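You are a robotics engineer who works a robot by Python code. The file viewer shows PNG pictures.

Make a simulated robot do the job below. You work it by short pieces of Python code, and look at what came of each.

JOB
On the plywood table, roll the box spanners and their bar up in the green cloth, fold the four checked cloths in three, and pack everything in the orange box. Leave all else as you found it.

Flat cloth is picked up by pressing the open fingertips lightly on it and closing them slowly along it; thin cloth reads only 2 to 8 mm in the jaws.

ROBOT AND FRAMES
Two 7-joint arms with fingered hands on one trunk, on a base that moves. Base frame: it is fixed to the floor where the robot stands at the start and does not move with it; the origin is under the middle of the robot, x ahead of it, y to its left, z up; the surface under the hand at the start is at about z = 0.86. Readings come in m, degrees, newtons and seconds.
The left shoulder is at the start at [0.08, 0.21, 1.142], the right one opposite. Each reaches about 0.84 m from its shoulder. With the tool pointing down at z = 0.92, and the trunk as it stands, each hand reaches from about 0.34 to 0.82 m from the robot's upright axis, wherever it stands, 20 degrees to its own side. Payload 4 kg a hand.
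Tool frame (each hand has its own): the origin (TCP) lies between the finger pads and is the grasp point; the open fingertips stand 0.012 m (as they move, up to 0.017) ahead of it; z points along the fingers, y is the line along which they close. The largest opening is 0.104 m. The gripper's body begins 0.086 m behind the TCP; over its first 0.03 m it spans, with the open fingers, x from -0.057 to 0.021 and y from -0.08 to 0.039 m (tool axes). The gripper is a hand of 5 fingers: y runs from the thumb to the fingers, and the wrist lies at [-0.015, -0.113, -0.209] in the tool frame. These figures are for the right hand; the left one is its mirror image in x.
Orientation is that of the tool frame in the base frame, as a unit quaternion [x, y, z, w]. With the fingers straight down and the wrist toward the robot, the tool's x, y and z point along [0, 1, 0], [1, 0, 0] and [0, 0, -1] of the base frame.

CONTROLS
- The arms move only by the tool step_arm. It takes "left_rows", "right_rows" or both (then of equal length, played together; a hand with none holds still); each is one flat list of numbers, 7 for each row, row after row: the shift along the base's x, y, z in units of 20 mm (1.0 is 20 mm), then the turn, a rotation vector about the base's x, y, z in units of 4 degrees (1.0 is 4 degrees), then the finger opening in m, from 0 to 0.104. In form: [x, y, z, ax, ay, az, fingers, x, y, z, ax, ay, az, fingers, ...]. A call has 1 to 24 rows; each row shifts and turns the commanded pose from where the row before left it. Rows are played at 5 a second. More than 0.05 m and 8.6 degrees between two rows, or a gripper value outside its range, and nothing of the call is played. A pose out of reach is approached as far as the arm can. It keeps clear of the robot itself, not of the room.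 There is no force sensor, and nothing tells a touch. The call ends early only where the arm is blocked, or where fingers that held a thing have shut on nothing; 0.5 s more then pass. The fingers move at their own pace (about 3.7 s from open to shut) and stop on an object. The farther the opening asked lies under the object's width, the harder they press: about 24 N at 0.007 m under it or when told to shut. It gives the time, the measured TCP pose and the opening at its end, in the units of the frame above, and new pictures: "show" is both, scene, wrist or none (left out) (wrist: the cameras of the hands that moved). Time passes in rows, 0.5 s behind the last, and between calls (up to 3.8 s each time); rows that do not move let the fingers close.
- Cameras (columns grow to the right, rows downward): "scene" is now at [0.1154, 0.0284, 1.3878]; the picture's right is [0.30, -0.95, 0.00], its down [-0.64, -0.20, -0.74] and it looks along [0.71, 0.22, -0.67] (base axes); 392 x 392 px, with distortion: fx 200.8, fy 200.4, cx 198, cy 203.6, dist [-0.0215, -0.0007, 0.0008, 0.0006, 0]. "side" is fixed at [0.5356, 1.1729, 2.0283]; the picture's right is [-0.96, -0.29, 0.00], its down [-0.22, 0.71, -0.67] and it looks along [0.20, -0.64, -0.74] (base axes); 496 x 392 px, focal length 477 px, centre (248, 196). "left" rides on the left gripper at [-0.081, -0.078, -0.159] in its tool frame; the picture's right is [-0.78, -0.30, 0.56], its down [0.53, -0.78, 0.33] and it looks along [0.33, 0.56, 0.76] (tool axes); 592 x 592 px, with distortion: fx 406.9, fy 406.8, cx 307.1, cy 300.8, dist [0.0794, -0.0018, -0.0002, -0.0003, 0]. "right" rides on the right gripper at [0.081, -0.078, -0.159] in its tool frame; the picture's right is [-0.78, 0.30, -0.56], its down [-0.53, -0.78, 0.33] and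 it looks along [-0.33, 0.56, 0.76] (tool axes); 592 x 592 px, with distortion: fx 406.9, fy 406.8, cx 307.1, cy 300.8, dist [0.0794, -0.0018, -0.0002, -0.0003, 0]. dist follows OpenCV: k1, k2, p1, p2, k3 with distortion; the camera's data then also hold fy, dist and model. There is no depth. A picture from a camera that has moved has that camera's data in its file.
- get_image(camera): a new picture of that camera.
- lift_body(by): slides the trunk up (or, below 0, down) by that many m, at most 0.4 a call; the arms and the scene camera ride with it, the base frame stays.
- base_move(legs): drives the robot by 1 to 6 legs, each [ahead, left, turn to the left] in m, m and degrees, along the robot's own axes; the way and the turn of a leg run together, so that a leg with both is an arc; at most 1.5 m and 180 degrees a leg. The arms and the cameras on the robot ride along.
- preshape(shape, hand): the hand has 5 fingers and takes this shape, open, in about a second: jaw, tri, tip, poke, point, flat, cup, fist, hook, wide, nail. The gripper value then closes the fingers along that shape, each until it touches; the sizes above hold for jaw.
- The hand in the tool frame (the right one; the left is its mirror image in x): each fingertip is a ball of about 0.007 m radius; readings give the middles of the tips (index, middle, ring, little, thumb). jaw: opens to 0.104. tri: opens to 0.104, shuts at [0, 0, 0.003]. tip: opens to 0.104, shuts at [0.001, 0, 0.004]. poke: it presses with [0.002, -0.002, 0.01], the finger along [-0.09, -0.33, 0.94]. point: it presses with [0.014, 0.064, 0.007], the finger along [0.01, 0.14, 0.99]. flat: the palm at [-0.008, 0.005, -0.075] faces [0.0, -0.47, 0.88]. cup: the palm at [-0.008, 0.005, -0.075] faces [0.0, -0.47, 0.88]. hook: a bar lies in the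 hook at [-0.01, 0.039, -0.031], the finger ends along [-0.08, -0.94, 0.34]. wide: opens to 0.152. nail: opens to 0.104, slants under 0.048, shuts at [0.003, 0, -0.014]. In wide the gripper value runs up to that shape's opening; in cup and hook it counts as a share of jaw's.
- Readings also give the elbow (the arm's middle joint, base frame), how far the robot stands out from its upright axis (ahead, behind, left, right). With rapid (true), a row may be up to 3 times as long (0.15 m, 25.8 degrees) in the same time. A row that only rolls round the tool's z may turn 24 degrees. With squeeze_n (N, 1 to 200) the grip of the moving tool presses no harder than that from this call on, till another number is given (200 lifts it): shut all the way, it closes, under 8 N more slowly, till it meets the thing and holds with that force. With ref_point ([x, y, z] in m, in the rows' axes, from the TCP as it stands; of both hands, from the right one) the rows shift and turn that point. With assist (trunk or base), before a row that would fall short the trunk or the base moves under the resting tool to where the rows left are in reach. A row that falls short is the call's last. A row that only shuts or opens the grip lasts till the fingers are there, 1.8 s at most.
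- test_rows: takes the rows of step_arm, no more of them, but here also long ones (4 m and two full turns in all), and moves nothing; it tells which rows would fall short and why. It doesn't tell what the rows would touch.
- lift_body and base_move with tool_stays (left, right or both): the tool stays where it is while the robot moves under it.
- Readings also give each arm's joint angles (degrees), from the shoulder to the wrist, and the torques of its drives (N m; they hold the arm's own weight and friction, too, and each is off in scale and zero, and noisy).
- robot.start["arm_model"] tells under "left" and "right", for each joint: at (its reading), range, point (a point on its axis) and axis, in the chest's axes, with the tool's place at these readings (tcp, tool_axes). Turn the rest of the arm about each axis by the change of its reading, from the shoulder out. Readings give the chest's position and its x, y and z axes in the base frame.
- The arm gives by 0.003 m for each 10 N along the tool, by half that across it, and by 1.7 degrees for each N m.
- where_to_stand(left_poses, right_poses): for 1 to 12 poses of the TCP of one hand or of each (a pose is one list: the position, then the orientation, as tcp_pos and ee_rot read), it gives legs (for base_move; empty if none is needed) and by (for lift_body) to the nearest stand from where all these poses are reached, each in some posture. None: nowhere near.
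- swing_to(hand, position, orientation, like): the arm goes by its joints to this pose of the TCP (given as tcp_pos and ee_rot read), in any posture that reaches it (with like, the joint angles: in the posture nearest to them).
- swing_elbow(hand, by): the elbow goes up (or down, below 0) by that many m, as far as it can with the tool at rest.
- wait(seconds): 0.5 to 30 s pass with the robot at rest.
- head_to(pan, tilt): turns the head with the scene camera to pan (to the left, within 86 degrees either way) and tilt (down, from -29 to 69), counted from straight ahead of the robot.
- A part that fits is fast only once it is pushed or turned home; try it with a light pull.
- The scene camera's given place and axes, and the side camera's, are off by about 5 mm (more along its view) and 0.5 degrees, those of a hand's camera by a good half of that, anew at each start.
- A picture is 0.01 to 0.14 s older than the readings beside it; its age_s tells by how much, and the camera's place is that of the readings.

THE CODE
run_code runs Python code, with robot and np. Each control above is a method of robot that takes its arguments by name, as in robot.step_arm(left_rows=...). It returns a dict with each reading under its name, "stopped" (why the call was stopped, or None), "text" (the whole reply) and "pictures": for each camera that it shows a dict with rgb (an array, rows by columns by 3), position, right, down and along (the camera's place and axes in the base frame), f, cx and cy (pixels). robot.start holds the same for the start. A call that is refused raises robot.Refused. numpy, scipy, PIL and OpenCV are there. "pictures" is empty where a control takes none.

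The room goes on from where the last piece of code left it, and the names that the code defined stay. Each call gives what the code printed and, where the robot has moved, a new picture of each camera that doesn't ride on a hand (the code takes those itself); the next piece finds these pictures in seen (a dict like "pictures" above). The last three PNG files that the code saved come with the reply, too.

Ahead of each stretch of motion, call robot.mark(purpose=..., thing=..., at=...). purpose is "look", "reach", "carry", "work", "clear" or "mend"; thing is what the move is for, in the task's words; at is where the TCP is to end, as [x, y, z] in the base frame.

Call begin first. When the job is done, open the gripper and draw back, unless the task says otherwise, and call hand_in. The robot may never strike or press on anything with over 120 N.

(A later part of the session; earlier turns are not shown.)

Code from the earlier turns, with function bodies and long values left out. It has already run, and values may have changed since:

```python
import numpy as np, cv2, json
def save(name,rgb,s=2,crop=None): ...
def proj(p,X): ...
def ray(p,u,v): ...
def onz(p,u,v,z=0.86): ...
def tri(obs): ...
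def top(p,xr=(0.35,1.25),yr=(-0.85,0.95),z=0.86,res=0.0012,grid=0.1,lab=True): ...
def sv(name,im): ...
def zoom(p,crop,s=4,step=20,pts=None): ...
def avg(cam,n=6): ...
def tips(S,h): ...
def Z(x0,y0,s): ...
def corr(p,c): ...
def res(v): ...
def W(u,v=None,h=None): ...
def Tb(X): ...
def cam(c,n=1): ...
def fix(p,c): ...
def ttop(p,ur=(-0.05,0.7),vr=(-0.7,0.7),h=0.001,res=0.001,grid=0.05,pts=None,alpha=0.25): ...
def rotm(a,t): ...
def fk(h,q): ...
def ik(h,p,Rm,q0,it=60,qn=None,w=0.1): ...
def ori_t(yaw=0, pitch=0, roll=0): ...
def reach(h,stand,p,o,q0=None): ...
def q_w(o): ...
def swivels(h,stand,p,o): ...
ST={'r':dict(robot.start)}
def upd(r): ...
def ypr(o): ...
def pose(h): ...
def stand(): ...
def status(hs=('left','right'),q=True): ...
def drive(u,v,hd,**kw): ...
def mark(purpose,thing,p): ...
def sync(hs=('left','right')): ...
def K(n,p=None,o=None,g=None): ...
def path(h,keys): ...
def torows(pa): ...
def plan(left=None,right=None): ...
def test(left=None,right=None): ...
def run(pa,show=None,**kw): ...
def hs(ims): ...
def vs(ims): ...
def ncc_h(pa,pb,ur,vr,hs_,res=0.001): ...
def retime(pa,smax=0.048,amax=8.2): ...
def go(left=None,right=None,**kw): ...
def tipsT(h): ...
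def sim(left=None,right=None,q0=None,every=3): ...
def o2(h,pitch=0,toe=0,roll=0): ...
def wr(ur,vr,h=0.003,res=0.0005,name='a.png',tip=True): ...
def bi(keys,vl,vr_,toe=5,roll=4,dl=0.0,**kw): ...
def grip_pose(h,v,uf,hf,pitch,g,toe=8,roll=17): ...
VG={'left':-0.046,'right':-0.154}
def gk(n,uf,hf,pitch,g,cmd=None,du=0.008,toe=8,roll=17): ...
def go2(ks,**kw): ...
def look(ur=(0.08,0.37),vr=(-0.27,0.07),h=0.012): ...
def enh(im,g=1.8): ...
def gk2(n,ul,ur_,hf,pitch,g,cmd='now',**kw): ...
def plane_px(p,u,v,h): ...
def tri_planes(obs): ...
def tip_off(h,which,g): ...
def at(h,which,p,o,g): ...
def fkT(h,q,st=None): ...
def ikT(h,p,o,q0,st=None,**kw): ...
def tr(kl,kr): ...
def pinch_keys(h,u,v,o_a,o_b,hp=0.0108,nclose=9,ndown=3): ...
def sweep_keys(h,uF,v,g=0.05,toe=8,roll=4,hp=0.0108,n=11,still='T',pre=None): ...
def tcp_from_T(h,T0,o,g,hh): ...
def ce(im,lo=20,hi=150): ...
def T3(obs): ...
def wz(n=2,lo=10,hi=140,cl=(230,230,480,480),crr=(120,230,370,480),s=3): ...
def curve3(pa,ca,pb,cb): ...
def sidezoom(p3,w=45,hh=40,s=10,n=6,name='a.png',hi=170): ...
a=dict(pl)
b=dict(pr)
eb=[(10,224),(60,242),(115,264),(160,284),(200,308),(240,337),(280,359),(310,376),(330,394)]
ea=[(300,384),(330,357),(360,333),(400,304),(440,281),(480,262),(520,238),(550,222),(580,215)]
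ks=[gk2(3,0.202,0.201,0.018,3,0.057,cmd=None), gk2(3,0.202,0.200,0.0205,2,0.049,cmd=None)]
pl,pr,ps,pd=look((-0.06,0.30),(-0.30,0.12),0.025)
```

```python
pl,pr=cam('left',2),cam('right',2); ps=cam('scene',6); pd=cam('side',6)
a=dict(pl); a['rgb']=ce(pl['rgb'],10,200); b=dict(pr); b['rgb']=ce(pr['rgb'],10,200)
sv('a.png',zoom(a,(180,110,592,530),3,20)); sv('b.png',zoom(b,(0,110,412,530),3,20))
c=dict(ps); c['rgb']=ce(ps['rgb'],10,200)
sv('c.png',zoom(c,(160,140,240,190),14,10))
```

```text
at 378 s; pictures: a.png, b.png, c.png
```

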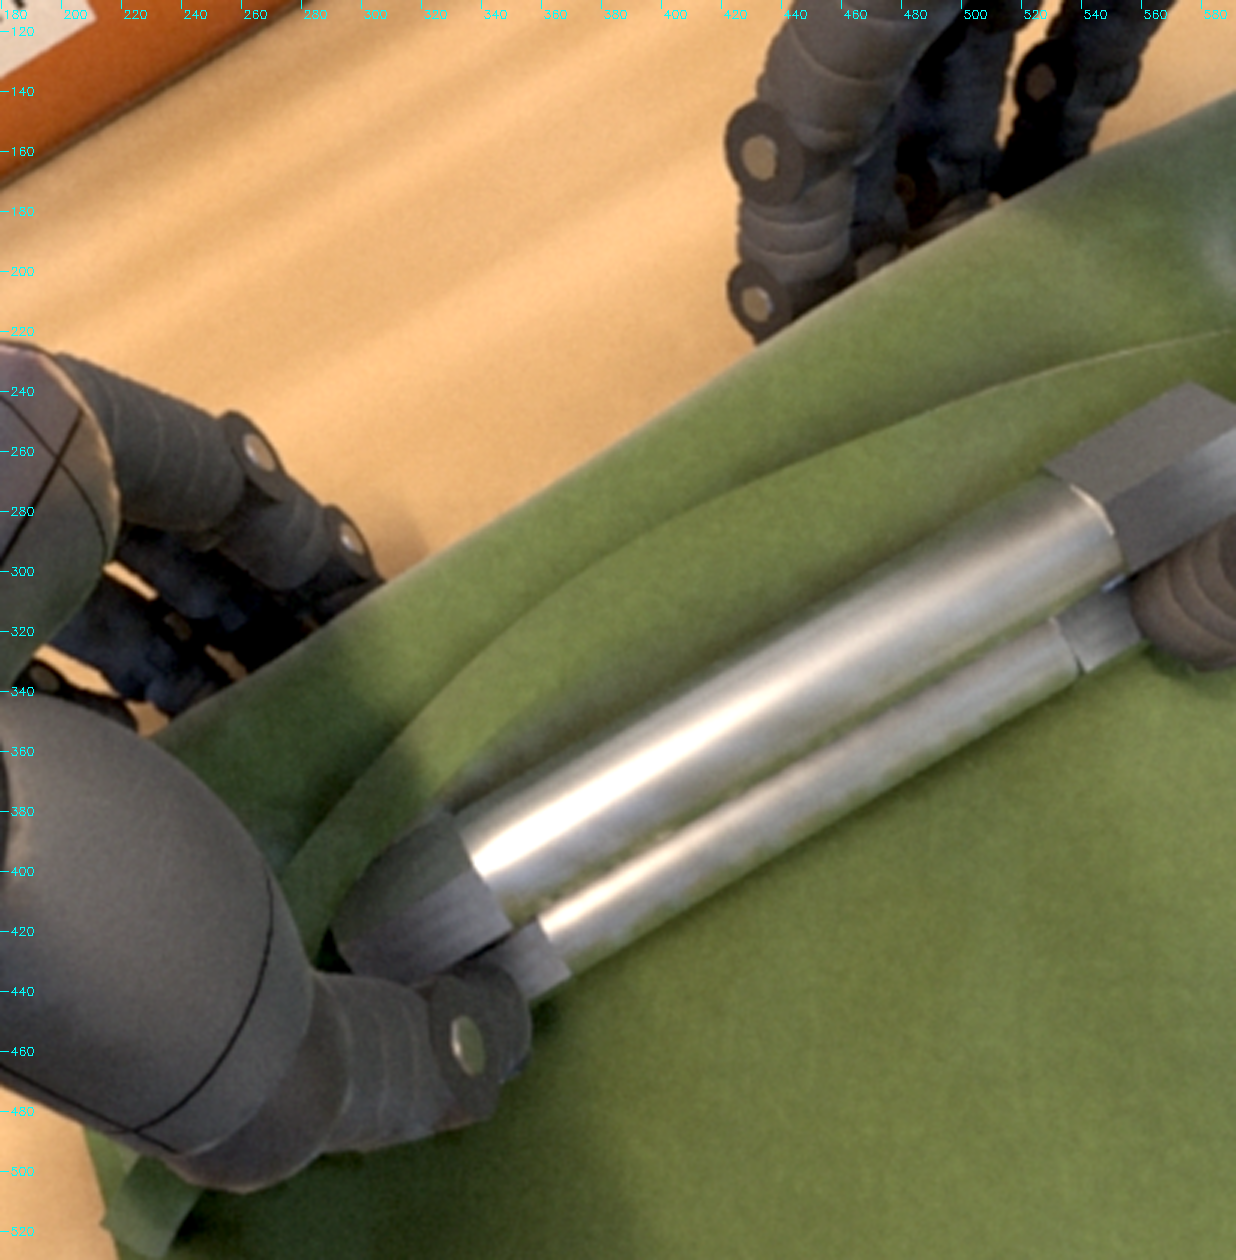

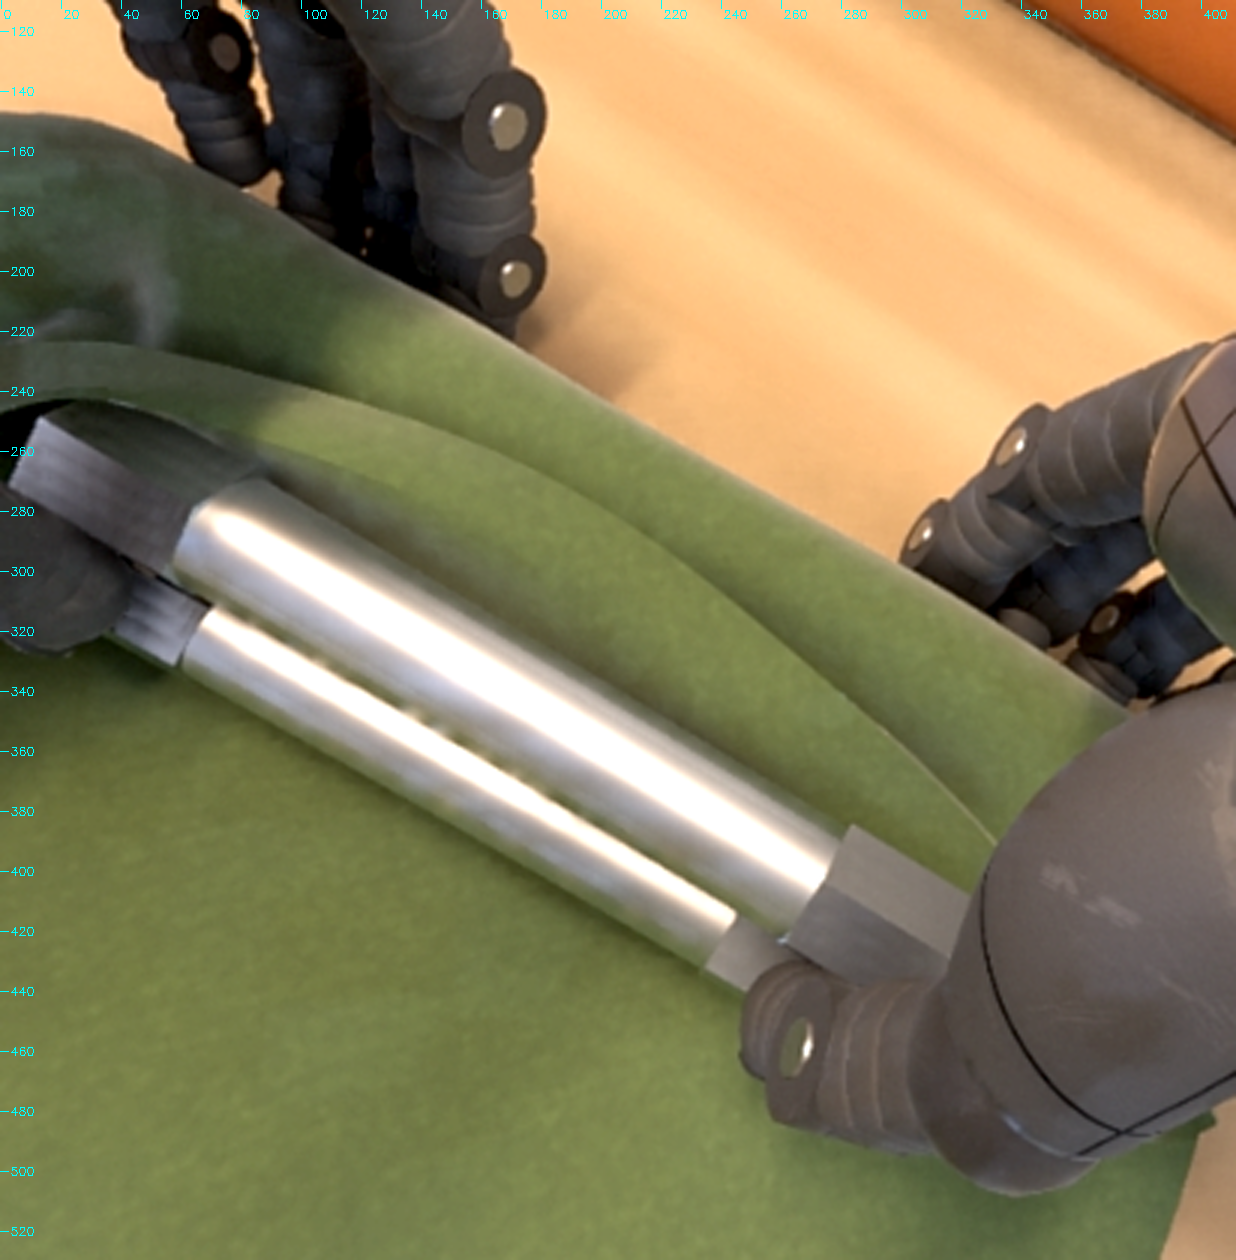

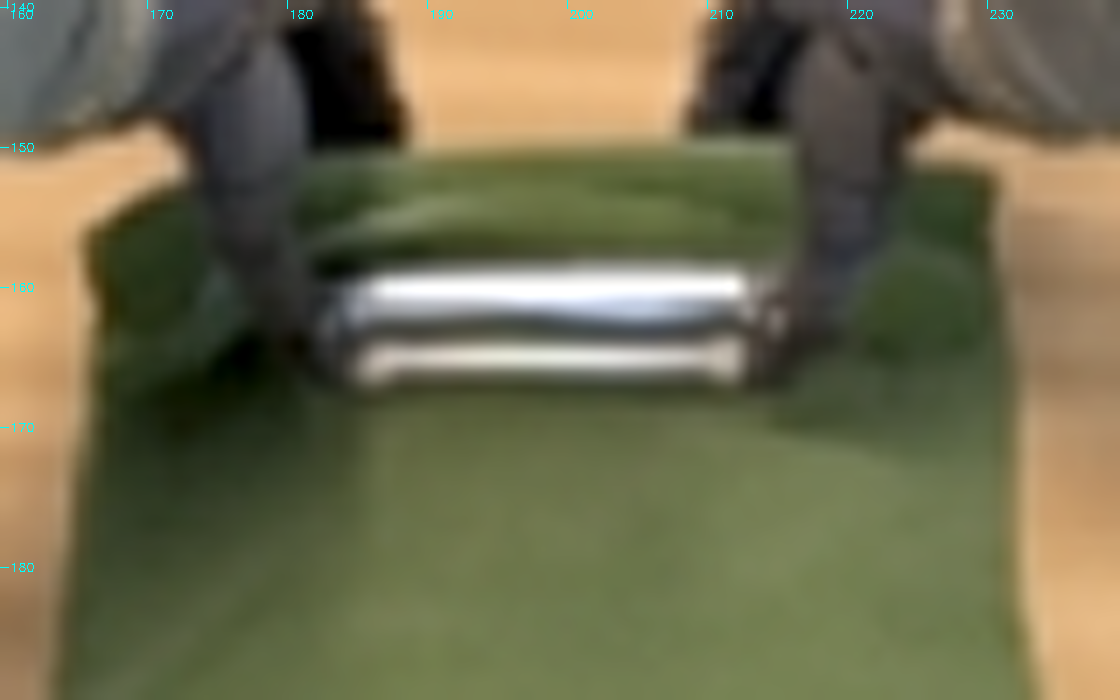

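```python
print('D right hex',T3([(pl,527,265),(pr,283,385)]), T3([(pl,549,282),(pr,273,406)]))
print('D left hex',T3([(pl,329,380),(pr,88,266)]),T3([(pl,338,401),(pr,63,281)]))
print('E',T3([(pl,532,315),(pr,245,415)]),T3([(pl,358,417),(pr,70,311)]))
# edge mid by scene + wrist
for sx,sy,ca in ((198,152.8,[(300,366),(330,334),(360,309),(400,285),(440,265),(480,249),(520,236)]),(198,150.2,[(250,333),(310,302),(380,258),(440,219),(510,178)])):
    print(curve3(ps,[(sx,sy)],pl,ca))
print('D mid',curve3(ps,[(198,160.7)],pl,[(340,400),(440,345),(540,285)]), 'E mid',curve3(ps,[(198,165.3)],pl,[(365,425),(450,375),(535,325)]))
```

```text
D right hex (array([ 0.1609, -0.1396,  0.0309]), array([0.0001, 0.0001])) (array([ 0.1499, -0.1401,  0.0311]), array([0.0003, 0.0003]))
D left hex (array([ 0.1624, -0.0409,  0.03  ]), array([0., 0.])) (array([ 0.1503, -0.0403,  0.033 ]), array([0.0004, 0.0004]))
E (array([ 0.1466, -0.1323,  0.0147]), array([0.0003, 0.0003])) (array([ 0.1467, -0.0433,  0.0152]), array([0., 0.]))
[[ 0.1775 -0.0854  0.0435  0.3   ]]
[[ 0.2011 -0.0855  0.0355  0.2   ]]
D mid [[ 0.1504 -0.0853  0.0295  0.1   ]] E mid [[ 0.1422 -0.0851  0.014   0.4   ]]
at 378 s; pictures: none, as the robot has not moved
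```

```python
mark('work','green cloth: brush the inner flap over the box spanners',(0.09,-0.034,0.042))
ks=[gk2(3,0.205,0.204,0.022,3,0.064,cmd=None), gk2(2,0.205,0.204,0.042,6,0.07,cmd=None), gk2(2,0.185,0.185,0.0455,8,0.07), gk2(3,0.152,0.152,0.044,10,0.07), gk2(2,0.130,0.130,0.038,12,0.07)]
print(tr([k['left'] for k in ks],[k['right'] for k in ks]))
r=go2(ks); status(q=False)
pl,pr,ps,pd=look((-0.06,0.30),(-0.30,0.12),0.025)
print(tipsT('left').round(4),tipsT('right').round(4))
```

```text
(12, 'every row is in reach')
left at [ 0.0866 -0.0334  0.0359] [ -8.1  12.  -15.5] err mm [-0.1  0.6  0.2] deg 0.2 open 0.0712 q [38, 74, -99, 91, 36, -41, 71] elb [-0.21  0.31  0.25]
right at [ 0.0889 -0.1422  0.0394] [ 8.3 12.4 15.1] err mm [ 2.3 -0.2  3.7] deg 0.6 open 0.0685 q [32, 91, -115, 91, 34, -32, 95] elb [-0.18 -0.47  0.34]
left [ 0.0866 -0.0334  0.0359] [ -8.1  12.  -15.5] open 0.0712 elb [-0.21  0.31  0.25] 
right [ 0.0889 -0.1422  0.0394] [ 8.3 12.4 15.1] open 0.0685 elb [-0.18 -0.47  0.34] 
t 381.0 stand [-0.506 -0.088  0.1    0.041] stopped None
[[ 0.1266 -0.0464  0.0425]
 [ 0.1297 -0.0304  0.0382]
 [ 0.134  -0.0138  0.0361]
 [ 0.1355  0.0051  0.046 ]
 [ 0.045  -0.0284  0.0238]] [[ 0.1291 -0.1292  0.0457]
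 [ 0.1338 -0.1461  0.0425]
 [ 0.1358 -0.1624  0.0417]
 [ 0.1349 -0.1801  0.0488]
 [ 0.0485 -0.1468  0.0274]]
at 381 s; pictures: scene, side, a.png, b.png
```

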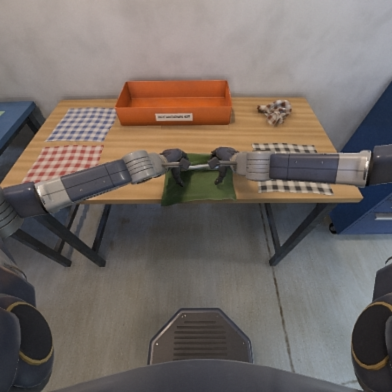

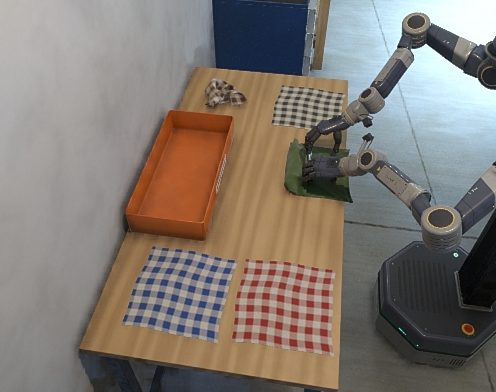

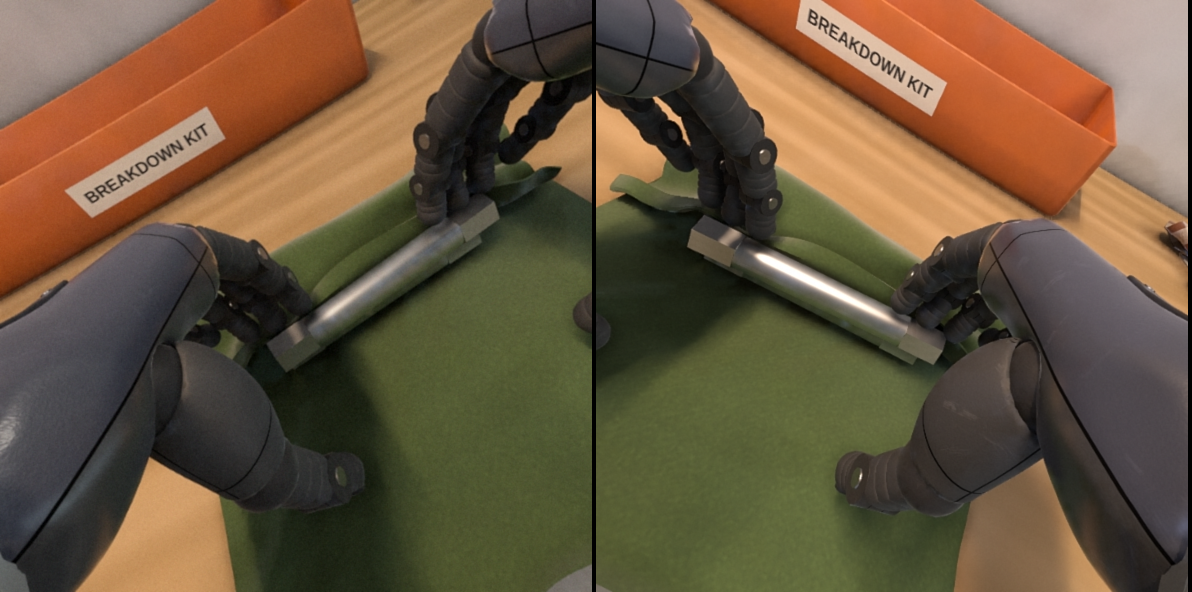

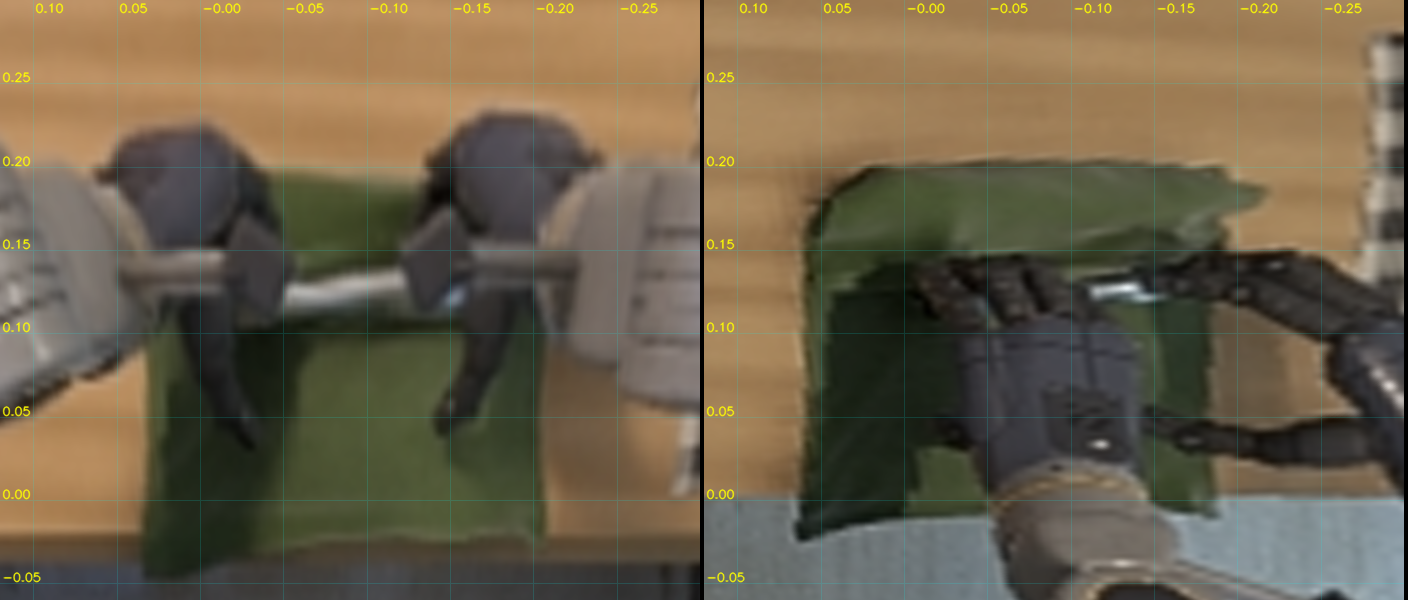

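```python
pl,pr=cam('left',2),cam('right',2)
a=dict(pl); a['rgb']=ce(pl['rgb'],10,200); b=dict(pr); b['rgb']=ce(pr['rgb'],10,200)
sv('a.png',zoom(a,(180,90,592,430),3,20)); sv('b.png',zoom(b,(0,90,412,430),3,20))
pd=sidezoom((0.15,-0.09,0.02),name='c.png')
```

```text
at 381 s; pictures: a.png, b.png, c.png
```

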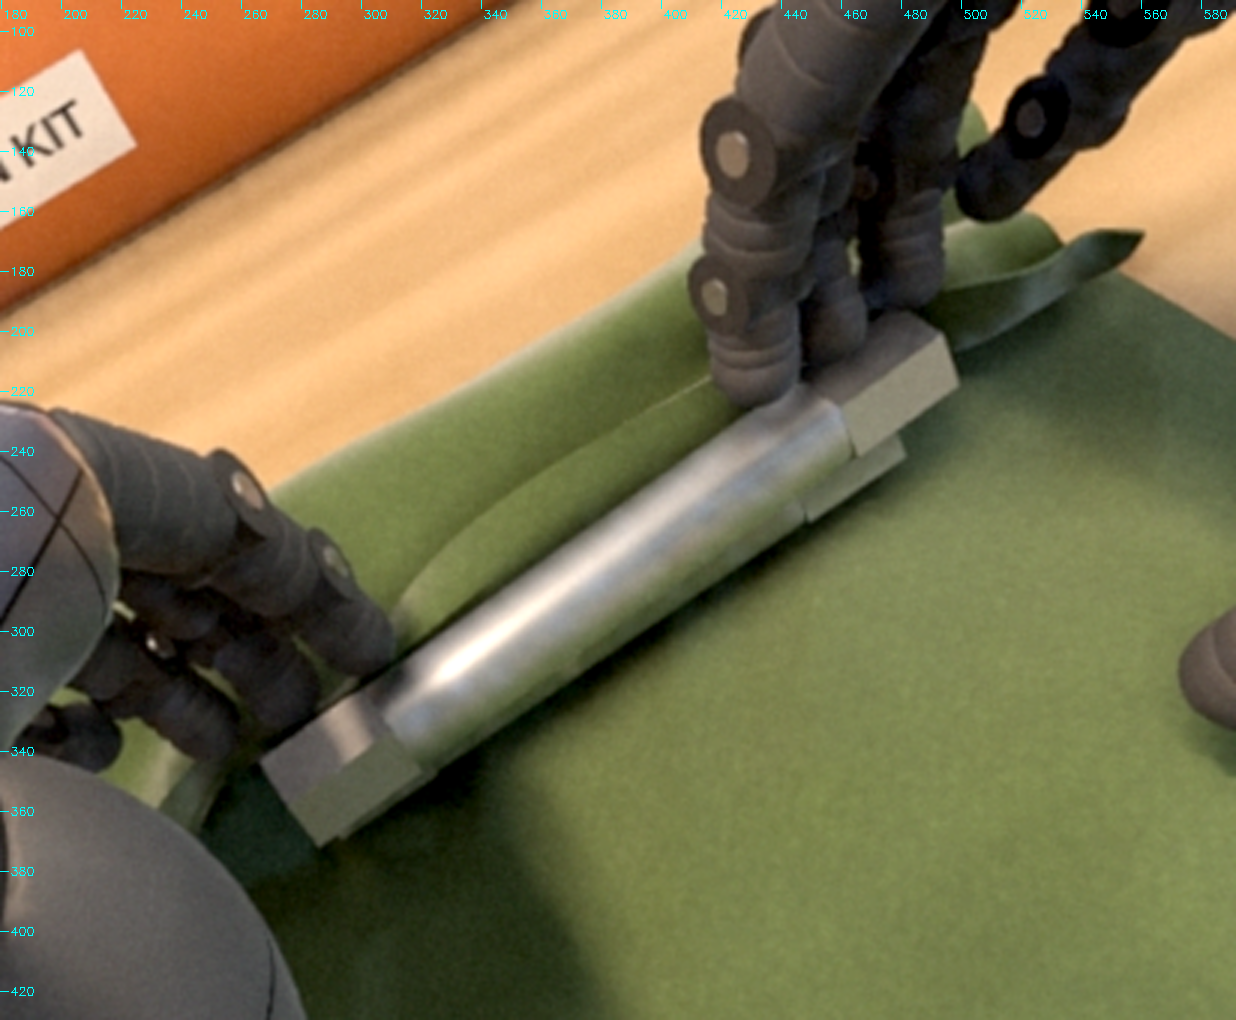

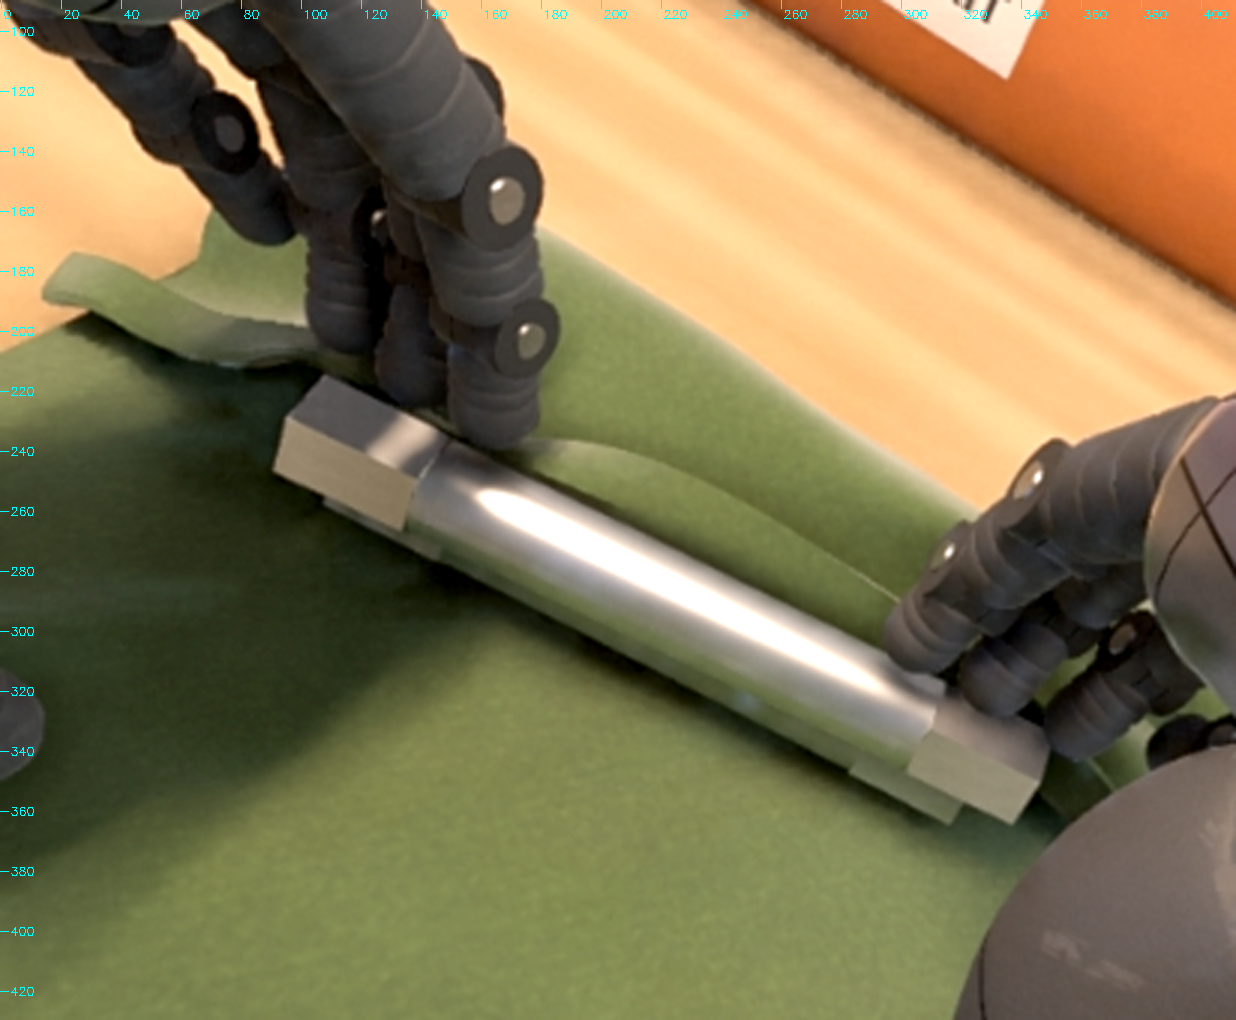

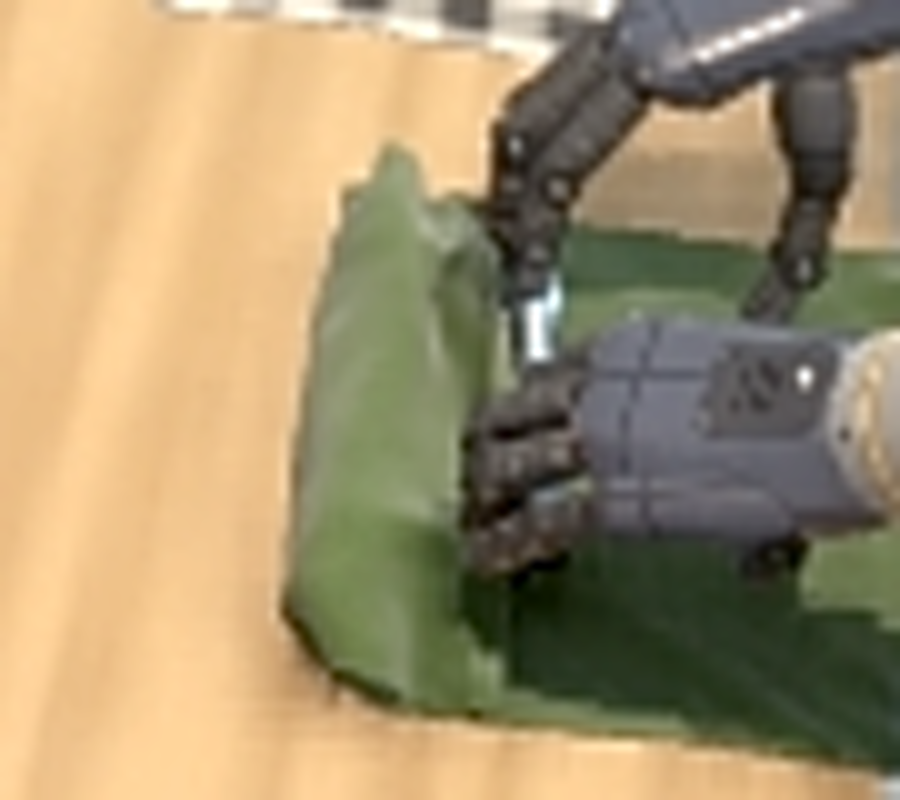

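```python
def tk(n,uT,hT,pitch,g,cmd=None,du=0.0,toe=8,roll=17):
    out={}
    for h in VG:
        o=o2(h,pitch,toe,roll); p=at(h,'T',(uT+(du if h=='right' else 0),0,hT),o,g); p[1]=VG[h]
        out[h]=K(n,p,o,(g,) if cmd is None else (g if cmd=='now' else cmd))
    return out
mark('mend','green cloth with the box spanners: snug the bundle again',(0.155,-0.034,0.018))
ks=[tk(2,0.050,0.018,23,0.08,cmd=0.104), tk(3,0.075,0.013,21,0.097,cmd=0.104), tk(3,0.098,0.012,16,0.104,cmd=0.104), tk(3,0.099,0.012,3,0.104,cmd=0.104)]
print(tr([k['left'] for k in ks],[k['right'] for k in ks]))
r=go2(ks); status(q=False)
pl,pr,ps,pd=look((-0.06,0.30),(-0.30,0.12),0.025)
print(tipsT('left').round(4),tipsT('right').round(4))
```

```text
(11, 'every row is in reach')
left at [ 0.1575 -0.0334  0.0176] [ -8.1   2.8 -16.6] err mm [ 0.2  0.6 -0.3] deg 0.2 open 0.098 q [24, 82, -104, 64, 72, -33, 49] elb [-0.16  0.26  0.29]
right at [ 0.1591 -0.1422  0.0174] [ 8.3  2.7 16.5] err mm [ 1.8 -0.2 -0.5] deg 0.4 open 0.0985 q [15, 99, -136, 64, 103, -14, 50] elb [-0.14 -0.39  0.39]
left [ 0.1575 -0.0334  0.0176] [ -8.1   2.8 -16.6] open 0.098 elb [-0.16  0.26  0.29] 
right [ 0.1591 -0.1422  0.0174] [ 8.3  2.7 16.5] open 0.0985 elb [-0.14 -0.39  0.39] 
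t 384.6 stand [-0.506 -0.088  0.1    0.044] stopped None
[[ 0.2092 -0.0478  0.0179]
 [ 0.2179 -0.0318  0.0137]
 [ 0.2202 -0.0159  0.0127]
 [ 0.2204  0.0045  0.0259]
 [ 0.0983 -0.0254  0.0142]] [[ 0.2168 -0.1275  0.0187]
 [ 0.2185 -0.143   0.0126]
 [ 0.2209 -0.1595  0.0122]
 [ 0.2219 -0.1798  0.0263]
 [ 0.1006 -0.15    0.0124]]
at 386 s; pictures: scene, side, a.png, b.png
```

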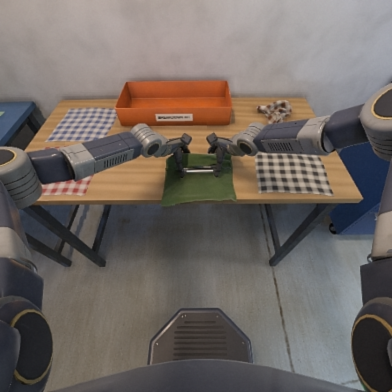

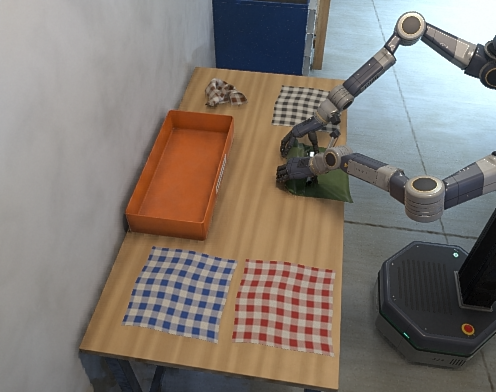

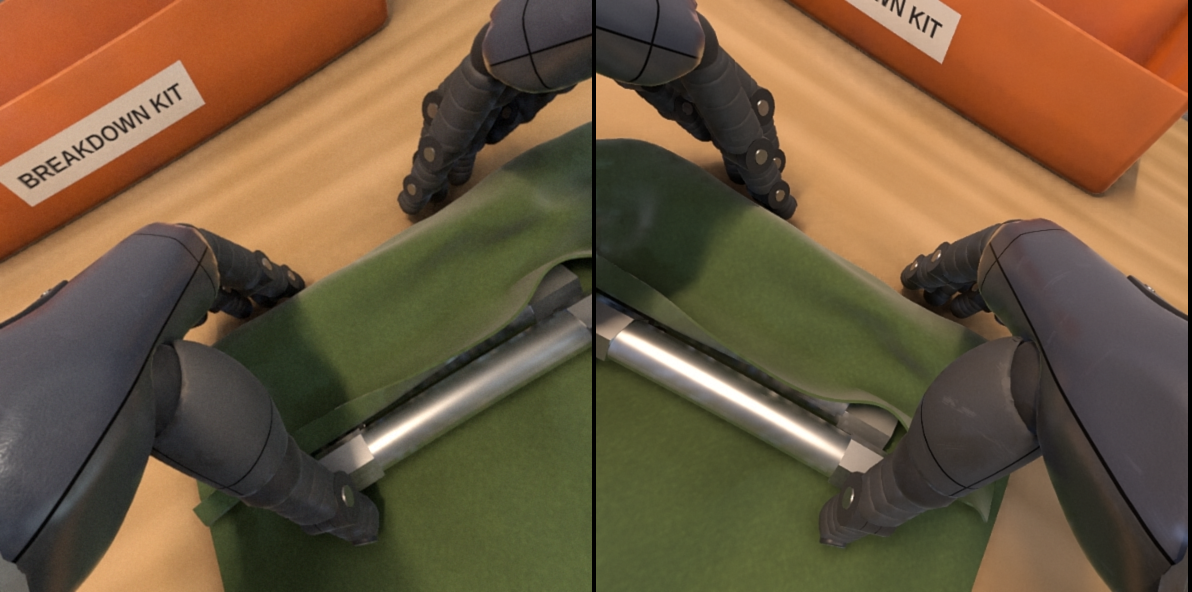

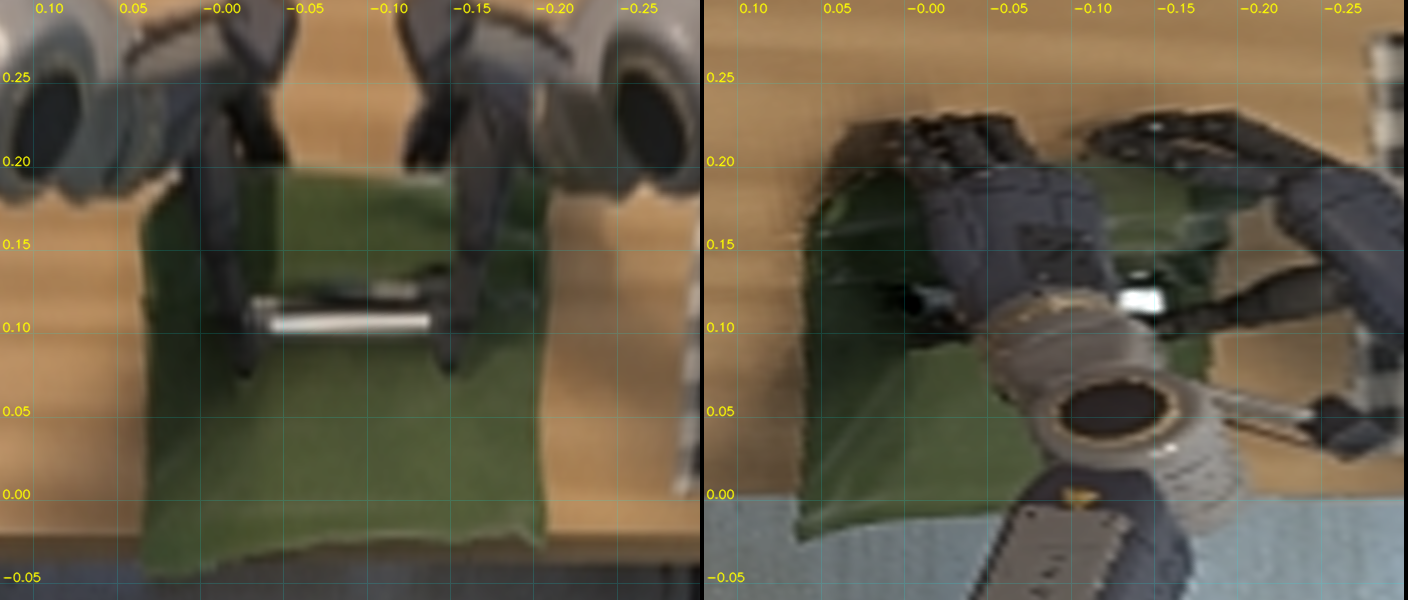

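```python
mark('mend','green cloth with the box spanners: snug the bundle again',(0.155,-0.034,0.02))
ks=[tk(2,0.100,0.019,-0.5,0.095), tk(4,0.108,0.0195,-1,0.076), tk(3,0.114,0.0195,-1,0.062), tk(1,0.114,0.0195,-1,0.062,cmd='now')]
for k in ks: print({w:(k['left'][1]+ori_t(*k['left'][2]).apply(tip_off('left',w,np.ravel(k['left'][3])[0]))).round(4).tolist() for w in('middle','T')})
print(tr([k['left'] for k in ks],[k['right'] for k in ks]))
r=go2(ks,squeeze_n=12); status(q=False)
pl,pr,ps,pd=look((-0.06,0.30),(-0.30,0.12),0.025)
print(tipsT('left').round(4),tipsT('right').round(4))
```

```text
{'middle': [0.2093, -0.0322, 0.0142], 'T': [0.1, -0.0273, 0.019]}
{'middle': [0.1985, -0.0309, 0.014], 'T': [0.108, -0.0286, 0.0195]}
{'middle': [0.1906, -0.0299, 0.0143], 'T': [0.114, -0.0296, 0.0195]}
{'middle': [0.1906, -0.0299, 0.0143], 'T': [0.114, -0.0296, 0.0195]}
(10, 'every row is in reach')
left at [ 0.1521 -0.0331  0.0226] [ -8.   -1.  -17.2] err mm [0.3 0.9 0.9] deg 0.1 open 0.0725 q [24, 83, -102, 62, 79, -38, 44] elb [-0.16  0.26  0.29]
right at [ 0.1526 -0.1415  0.0219] [ 8.1 -1.2 17.1] err mm [0.8 0.5 0.2] deg 0.3 open 0.0703 q [17, 97, -127, 62, 105, -23, 43] elb [-0.15 -0.4   0.37]
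left [ 0.1521 -0.0331  0.0226] [ -8.   -1.  -17.2] open 0.0725 elb [-0.16  0.26  0.29] 
right [ 0.1526 -0.1415  0.0219] [ 8.1 -1.2 17.1] open 0.0703 elb [-0.15 -0.4   0.37] 
t 402.9 stand [-0.506 -0.088  0.1    0.043] stopped None
[[ 0.196  -0.0458  0.0197]
 [ 0.1978 -0.0301  0.0155]
 [ 0.1948 -0.0115  0.0139]
 [ 0.1988  0.0059  0.0211]
 [ 0.1105 -0.0298  0.0205]] [[ 0.1929 -0.1284  0.0186]
 [ 0.1974 -0.1445  0.0141]
 [ 0.1926 -0.1621  0.0137]
 [ 0.1971 -0.1801  0.0204]
 [ 0.1086 -0.1469  0.0206]]
at 404 s; pictures: scene, side, a.png, b.png
```

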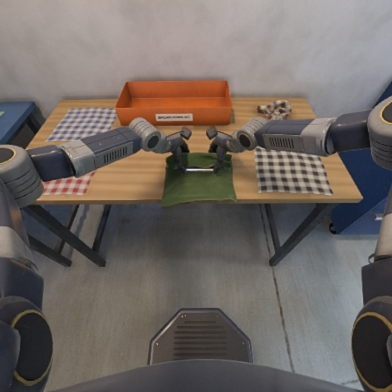

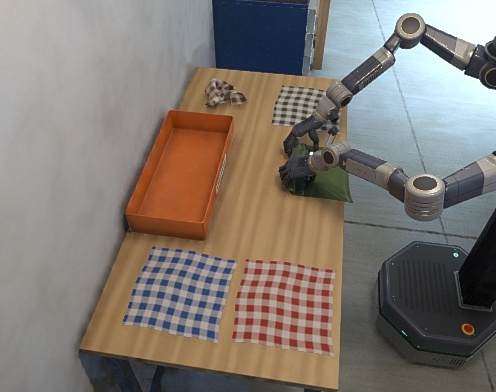

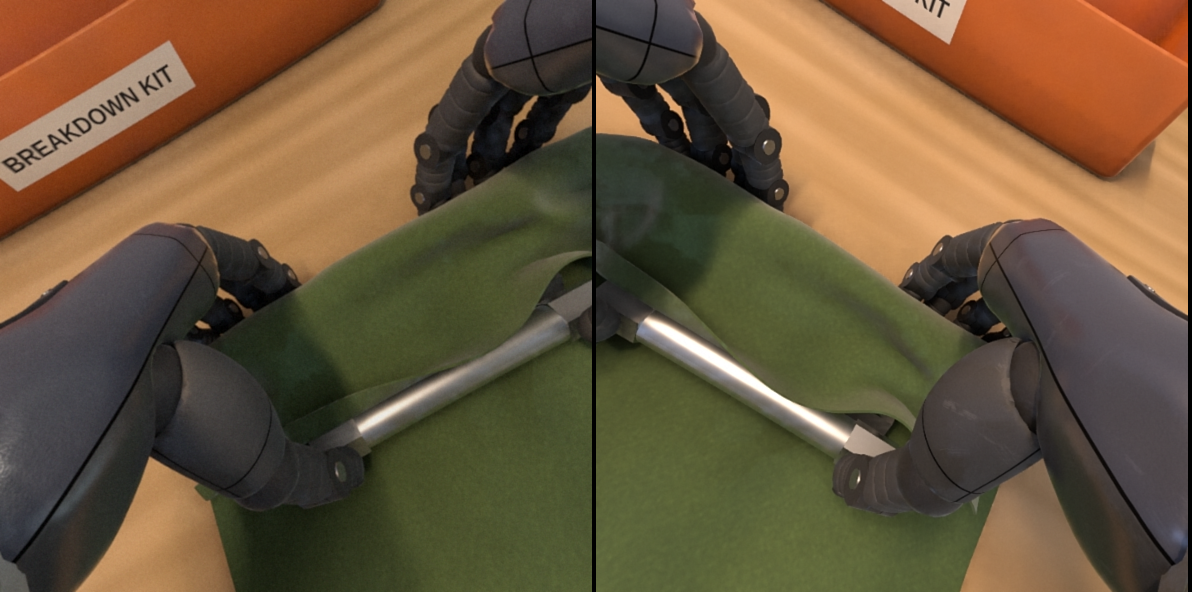

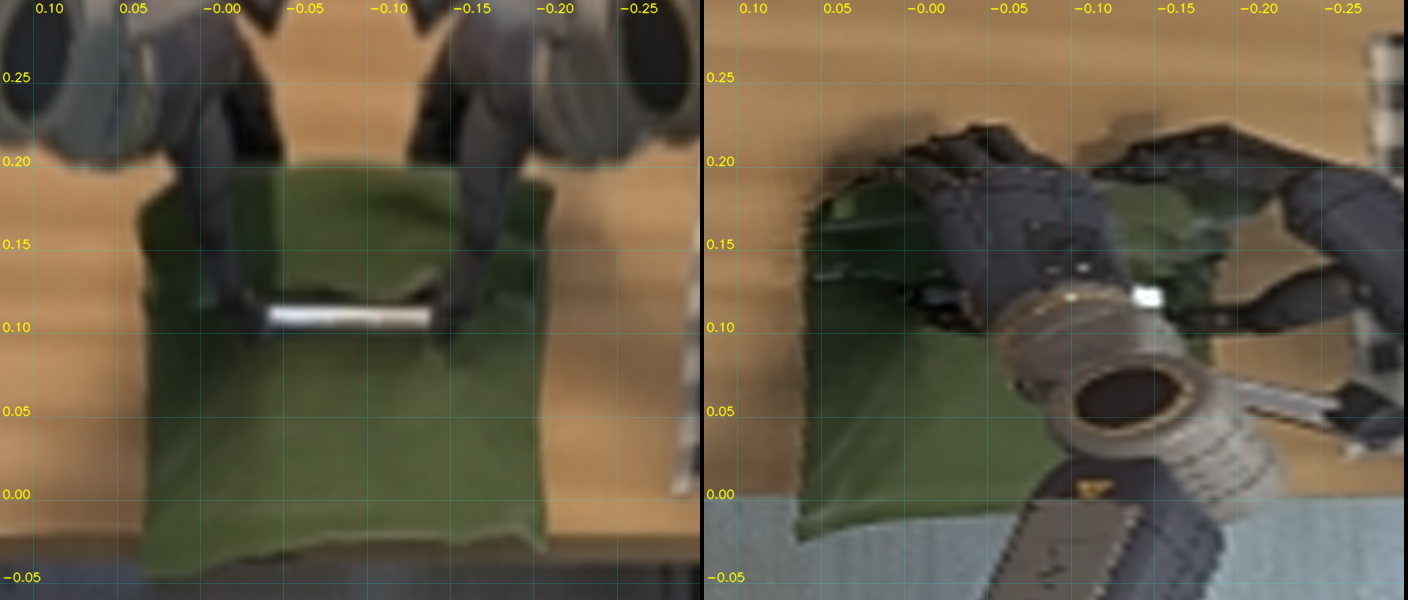

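```python
print(ST['r']['text'][:600])
mark('work','green cloth with the box spanners: roll the bundle tight',(0.148,-0.034,0.03))
ks=[tk(3,0.113,0.0195,6,0.066,cmd=0.058), tk(3,0.114,0.0195,14,0.060,cmd=0.054)]
for k in ks: print({w:(k['left'][1]+ori_t(*k['left'][2]).apply(tip_off('left',w,np.ravel(k['left'][3])[0]))).round(4).tolist() for w in('middle','T')})
print(tr([k['left'] for k in ks],[k['right'] for k in ks]))
r=go2(ks,squeeze_n=12); status(q=False); print(r['text'][:300])
pl,pr,ps,pd=look((-0.06,0.30),(-0.30,0.12),0.025)
print(tipsT('left').round(4),tipsT('right').round(4))
```

```text
time_s: 402.9
left_tcp_pos: [0.6975, 0.0526, 0.8816]
left_ee_rot: [0.699, 0.699, -0.112, 0.099]
left_opening: 0.0725
left_shape: jaw
left_fingertips: [[-0.0057, 0.0453, 0.0039], [0.0107, 0.045, 0.0033], [0.0284, 0.0394, -0.0004], [0.0432, 0.0409, -0.0126], [-0.0016, -0.0416, 0.0035]]
left_joint angles: [23.5, 83.0, -102.0, 62.4, 78.9, -37.5, 43.5]
left_joint torques: [-0.05, 13.94, 4.09, 0.92, -0.1, 0.5, -0.12]
left_elbow: [0.348, 0.299, 1.152]
right_tcp_pos: [0.7127, -0.0548, 0.8809]
right_ee_rot: [0.597, 0.788, 0.081, -0.125]
right_opening: 0.0703
right_shape: jaw
right_fingertips: [[0.0063,
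{'middle': [0.1897, -0.0297, 0.0237], 'T': [0.1169, -0.0299, 0.0199]}
{'middle': [0.1846, -0.0294, 0.0331], 'T': [0.1169, -0.0301, 0.0202]}
(6, 'every row is in reach')
left at [ 0.149  -0.0333  0.0314] [ -8.3  13.5 -14.8] err mm [-0.   0.7  0.2] deg 0.4 open 0.044 q [30, 80, -104, 76, 43, -31, 70] elb [-0.18  0.29  0.28]
right at [ 0.1505 -0.1413  0.031 ] [ 8.3 13.6 14.9] err mm [ 1.5  0.7 -0.2] deg 0.3 open 0.0545 q [25, 91, -120, 75, 40, -23, 92] elb [-0.16 -0.44  0.34]
left [ 0.149  -0.0333  0.0314] [ -8.3  13.5 -14.8] open 0.044 elb [-0.18  0.29  0.28] 
right [ 0.1505 -0.1413  0.031 ] [ 8.3 13.6 14.9] open 0.0545 elb [-0.16 -0.44  0.34] 
t 407.2 stand [-0.506 -0.088  0.1    0.043] stopped None
time_s: 407.2
left_tcp_pos: [0.6944, 0.0519, 0.8904]
left_ee_rot: [0.71, 0.682, -0.009, 0.173]
left_opening: 0.044
left_shape: jaw
left_fingertips: [[-0.006, 0.0325, 0.0047], [0.0113, 0.0323, 0.0045], [0.0272, 0.0273, 0.0002], [0.0418, 0.0294, -0.0128], [-0.0014, -0.0269, 0.0029]]
left_joint angles:
[[ 0.1799 -0.0449  0.0361]
 [ 0.1831 -0.0285  0.0319]
 [ 0.1807 -0.0115  0.0308]
 [ 0.1832  0.0058  0.0399]
 [ 0.1233 -0.0317  0.0227]] [[ 0.1828 -0.1298  0.0365]
 [ 0.186  -0.1467  0.0326]
 [ 0.1892 -0.162   0.0323]
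 [ 0.1915 -0.1803  0.0407]
 [ 0.1167 -0.1457  0.0196]]
at 407 s; pictures: scene, side, a.png, b.png
```

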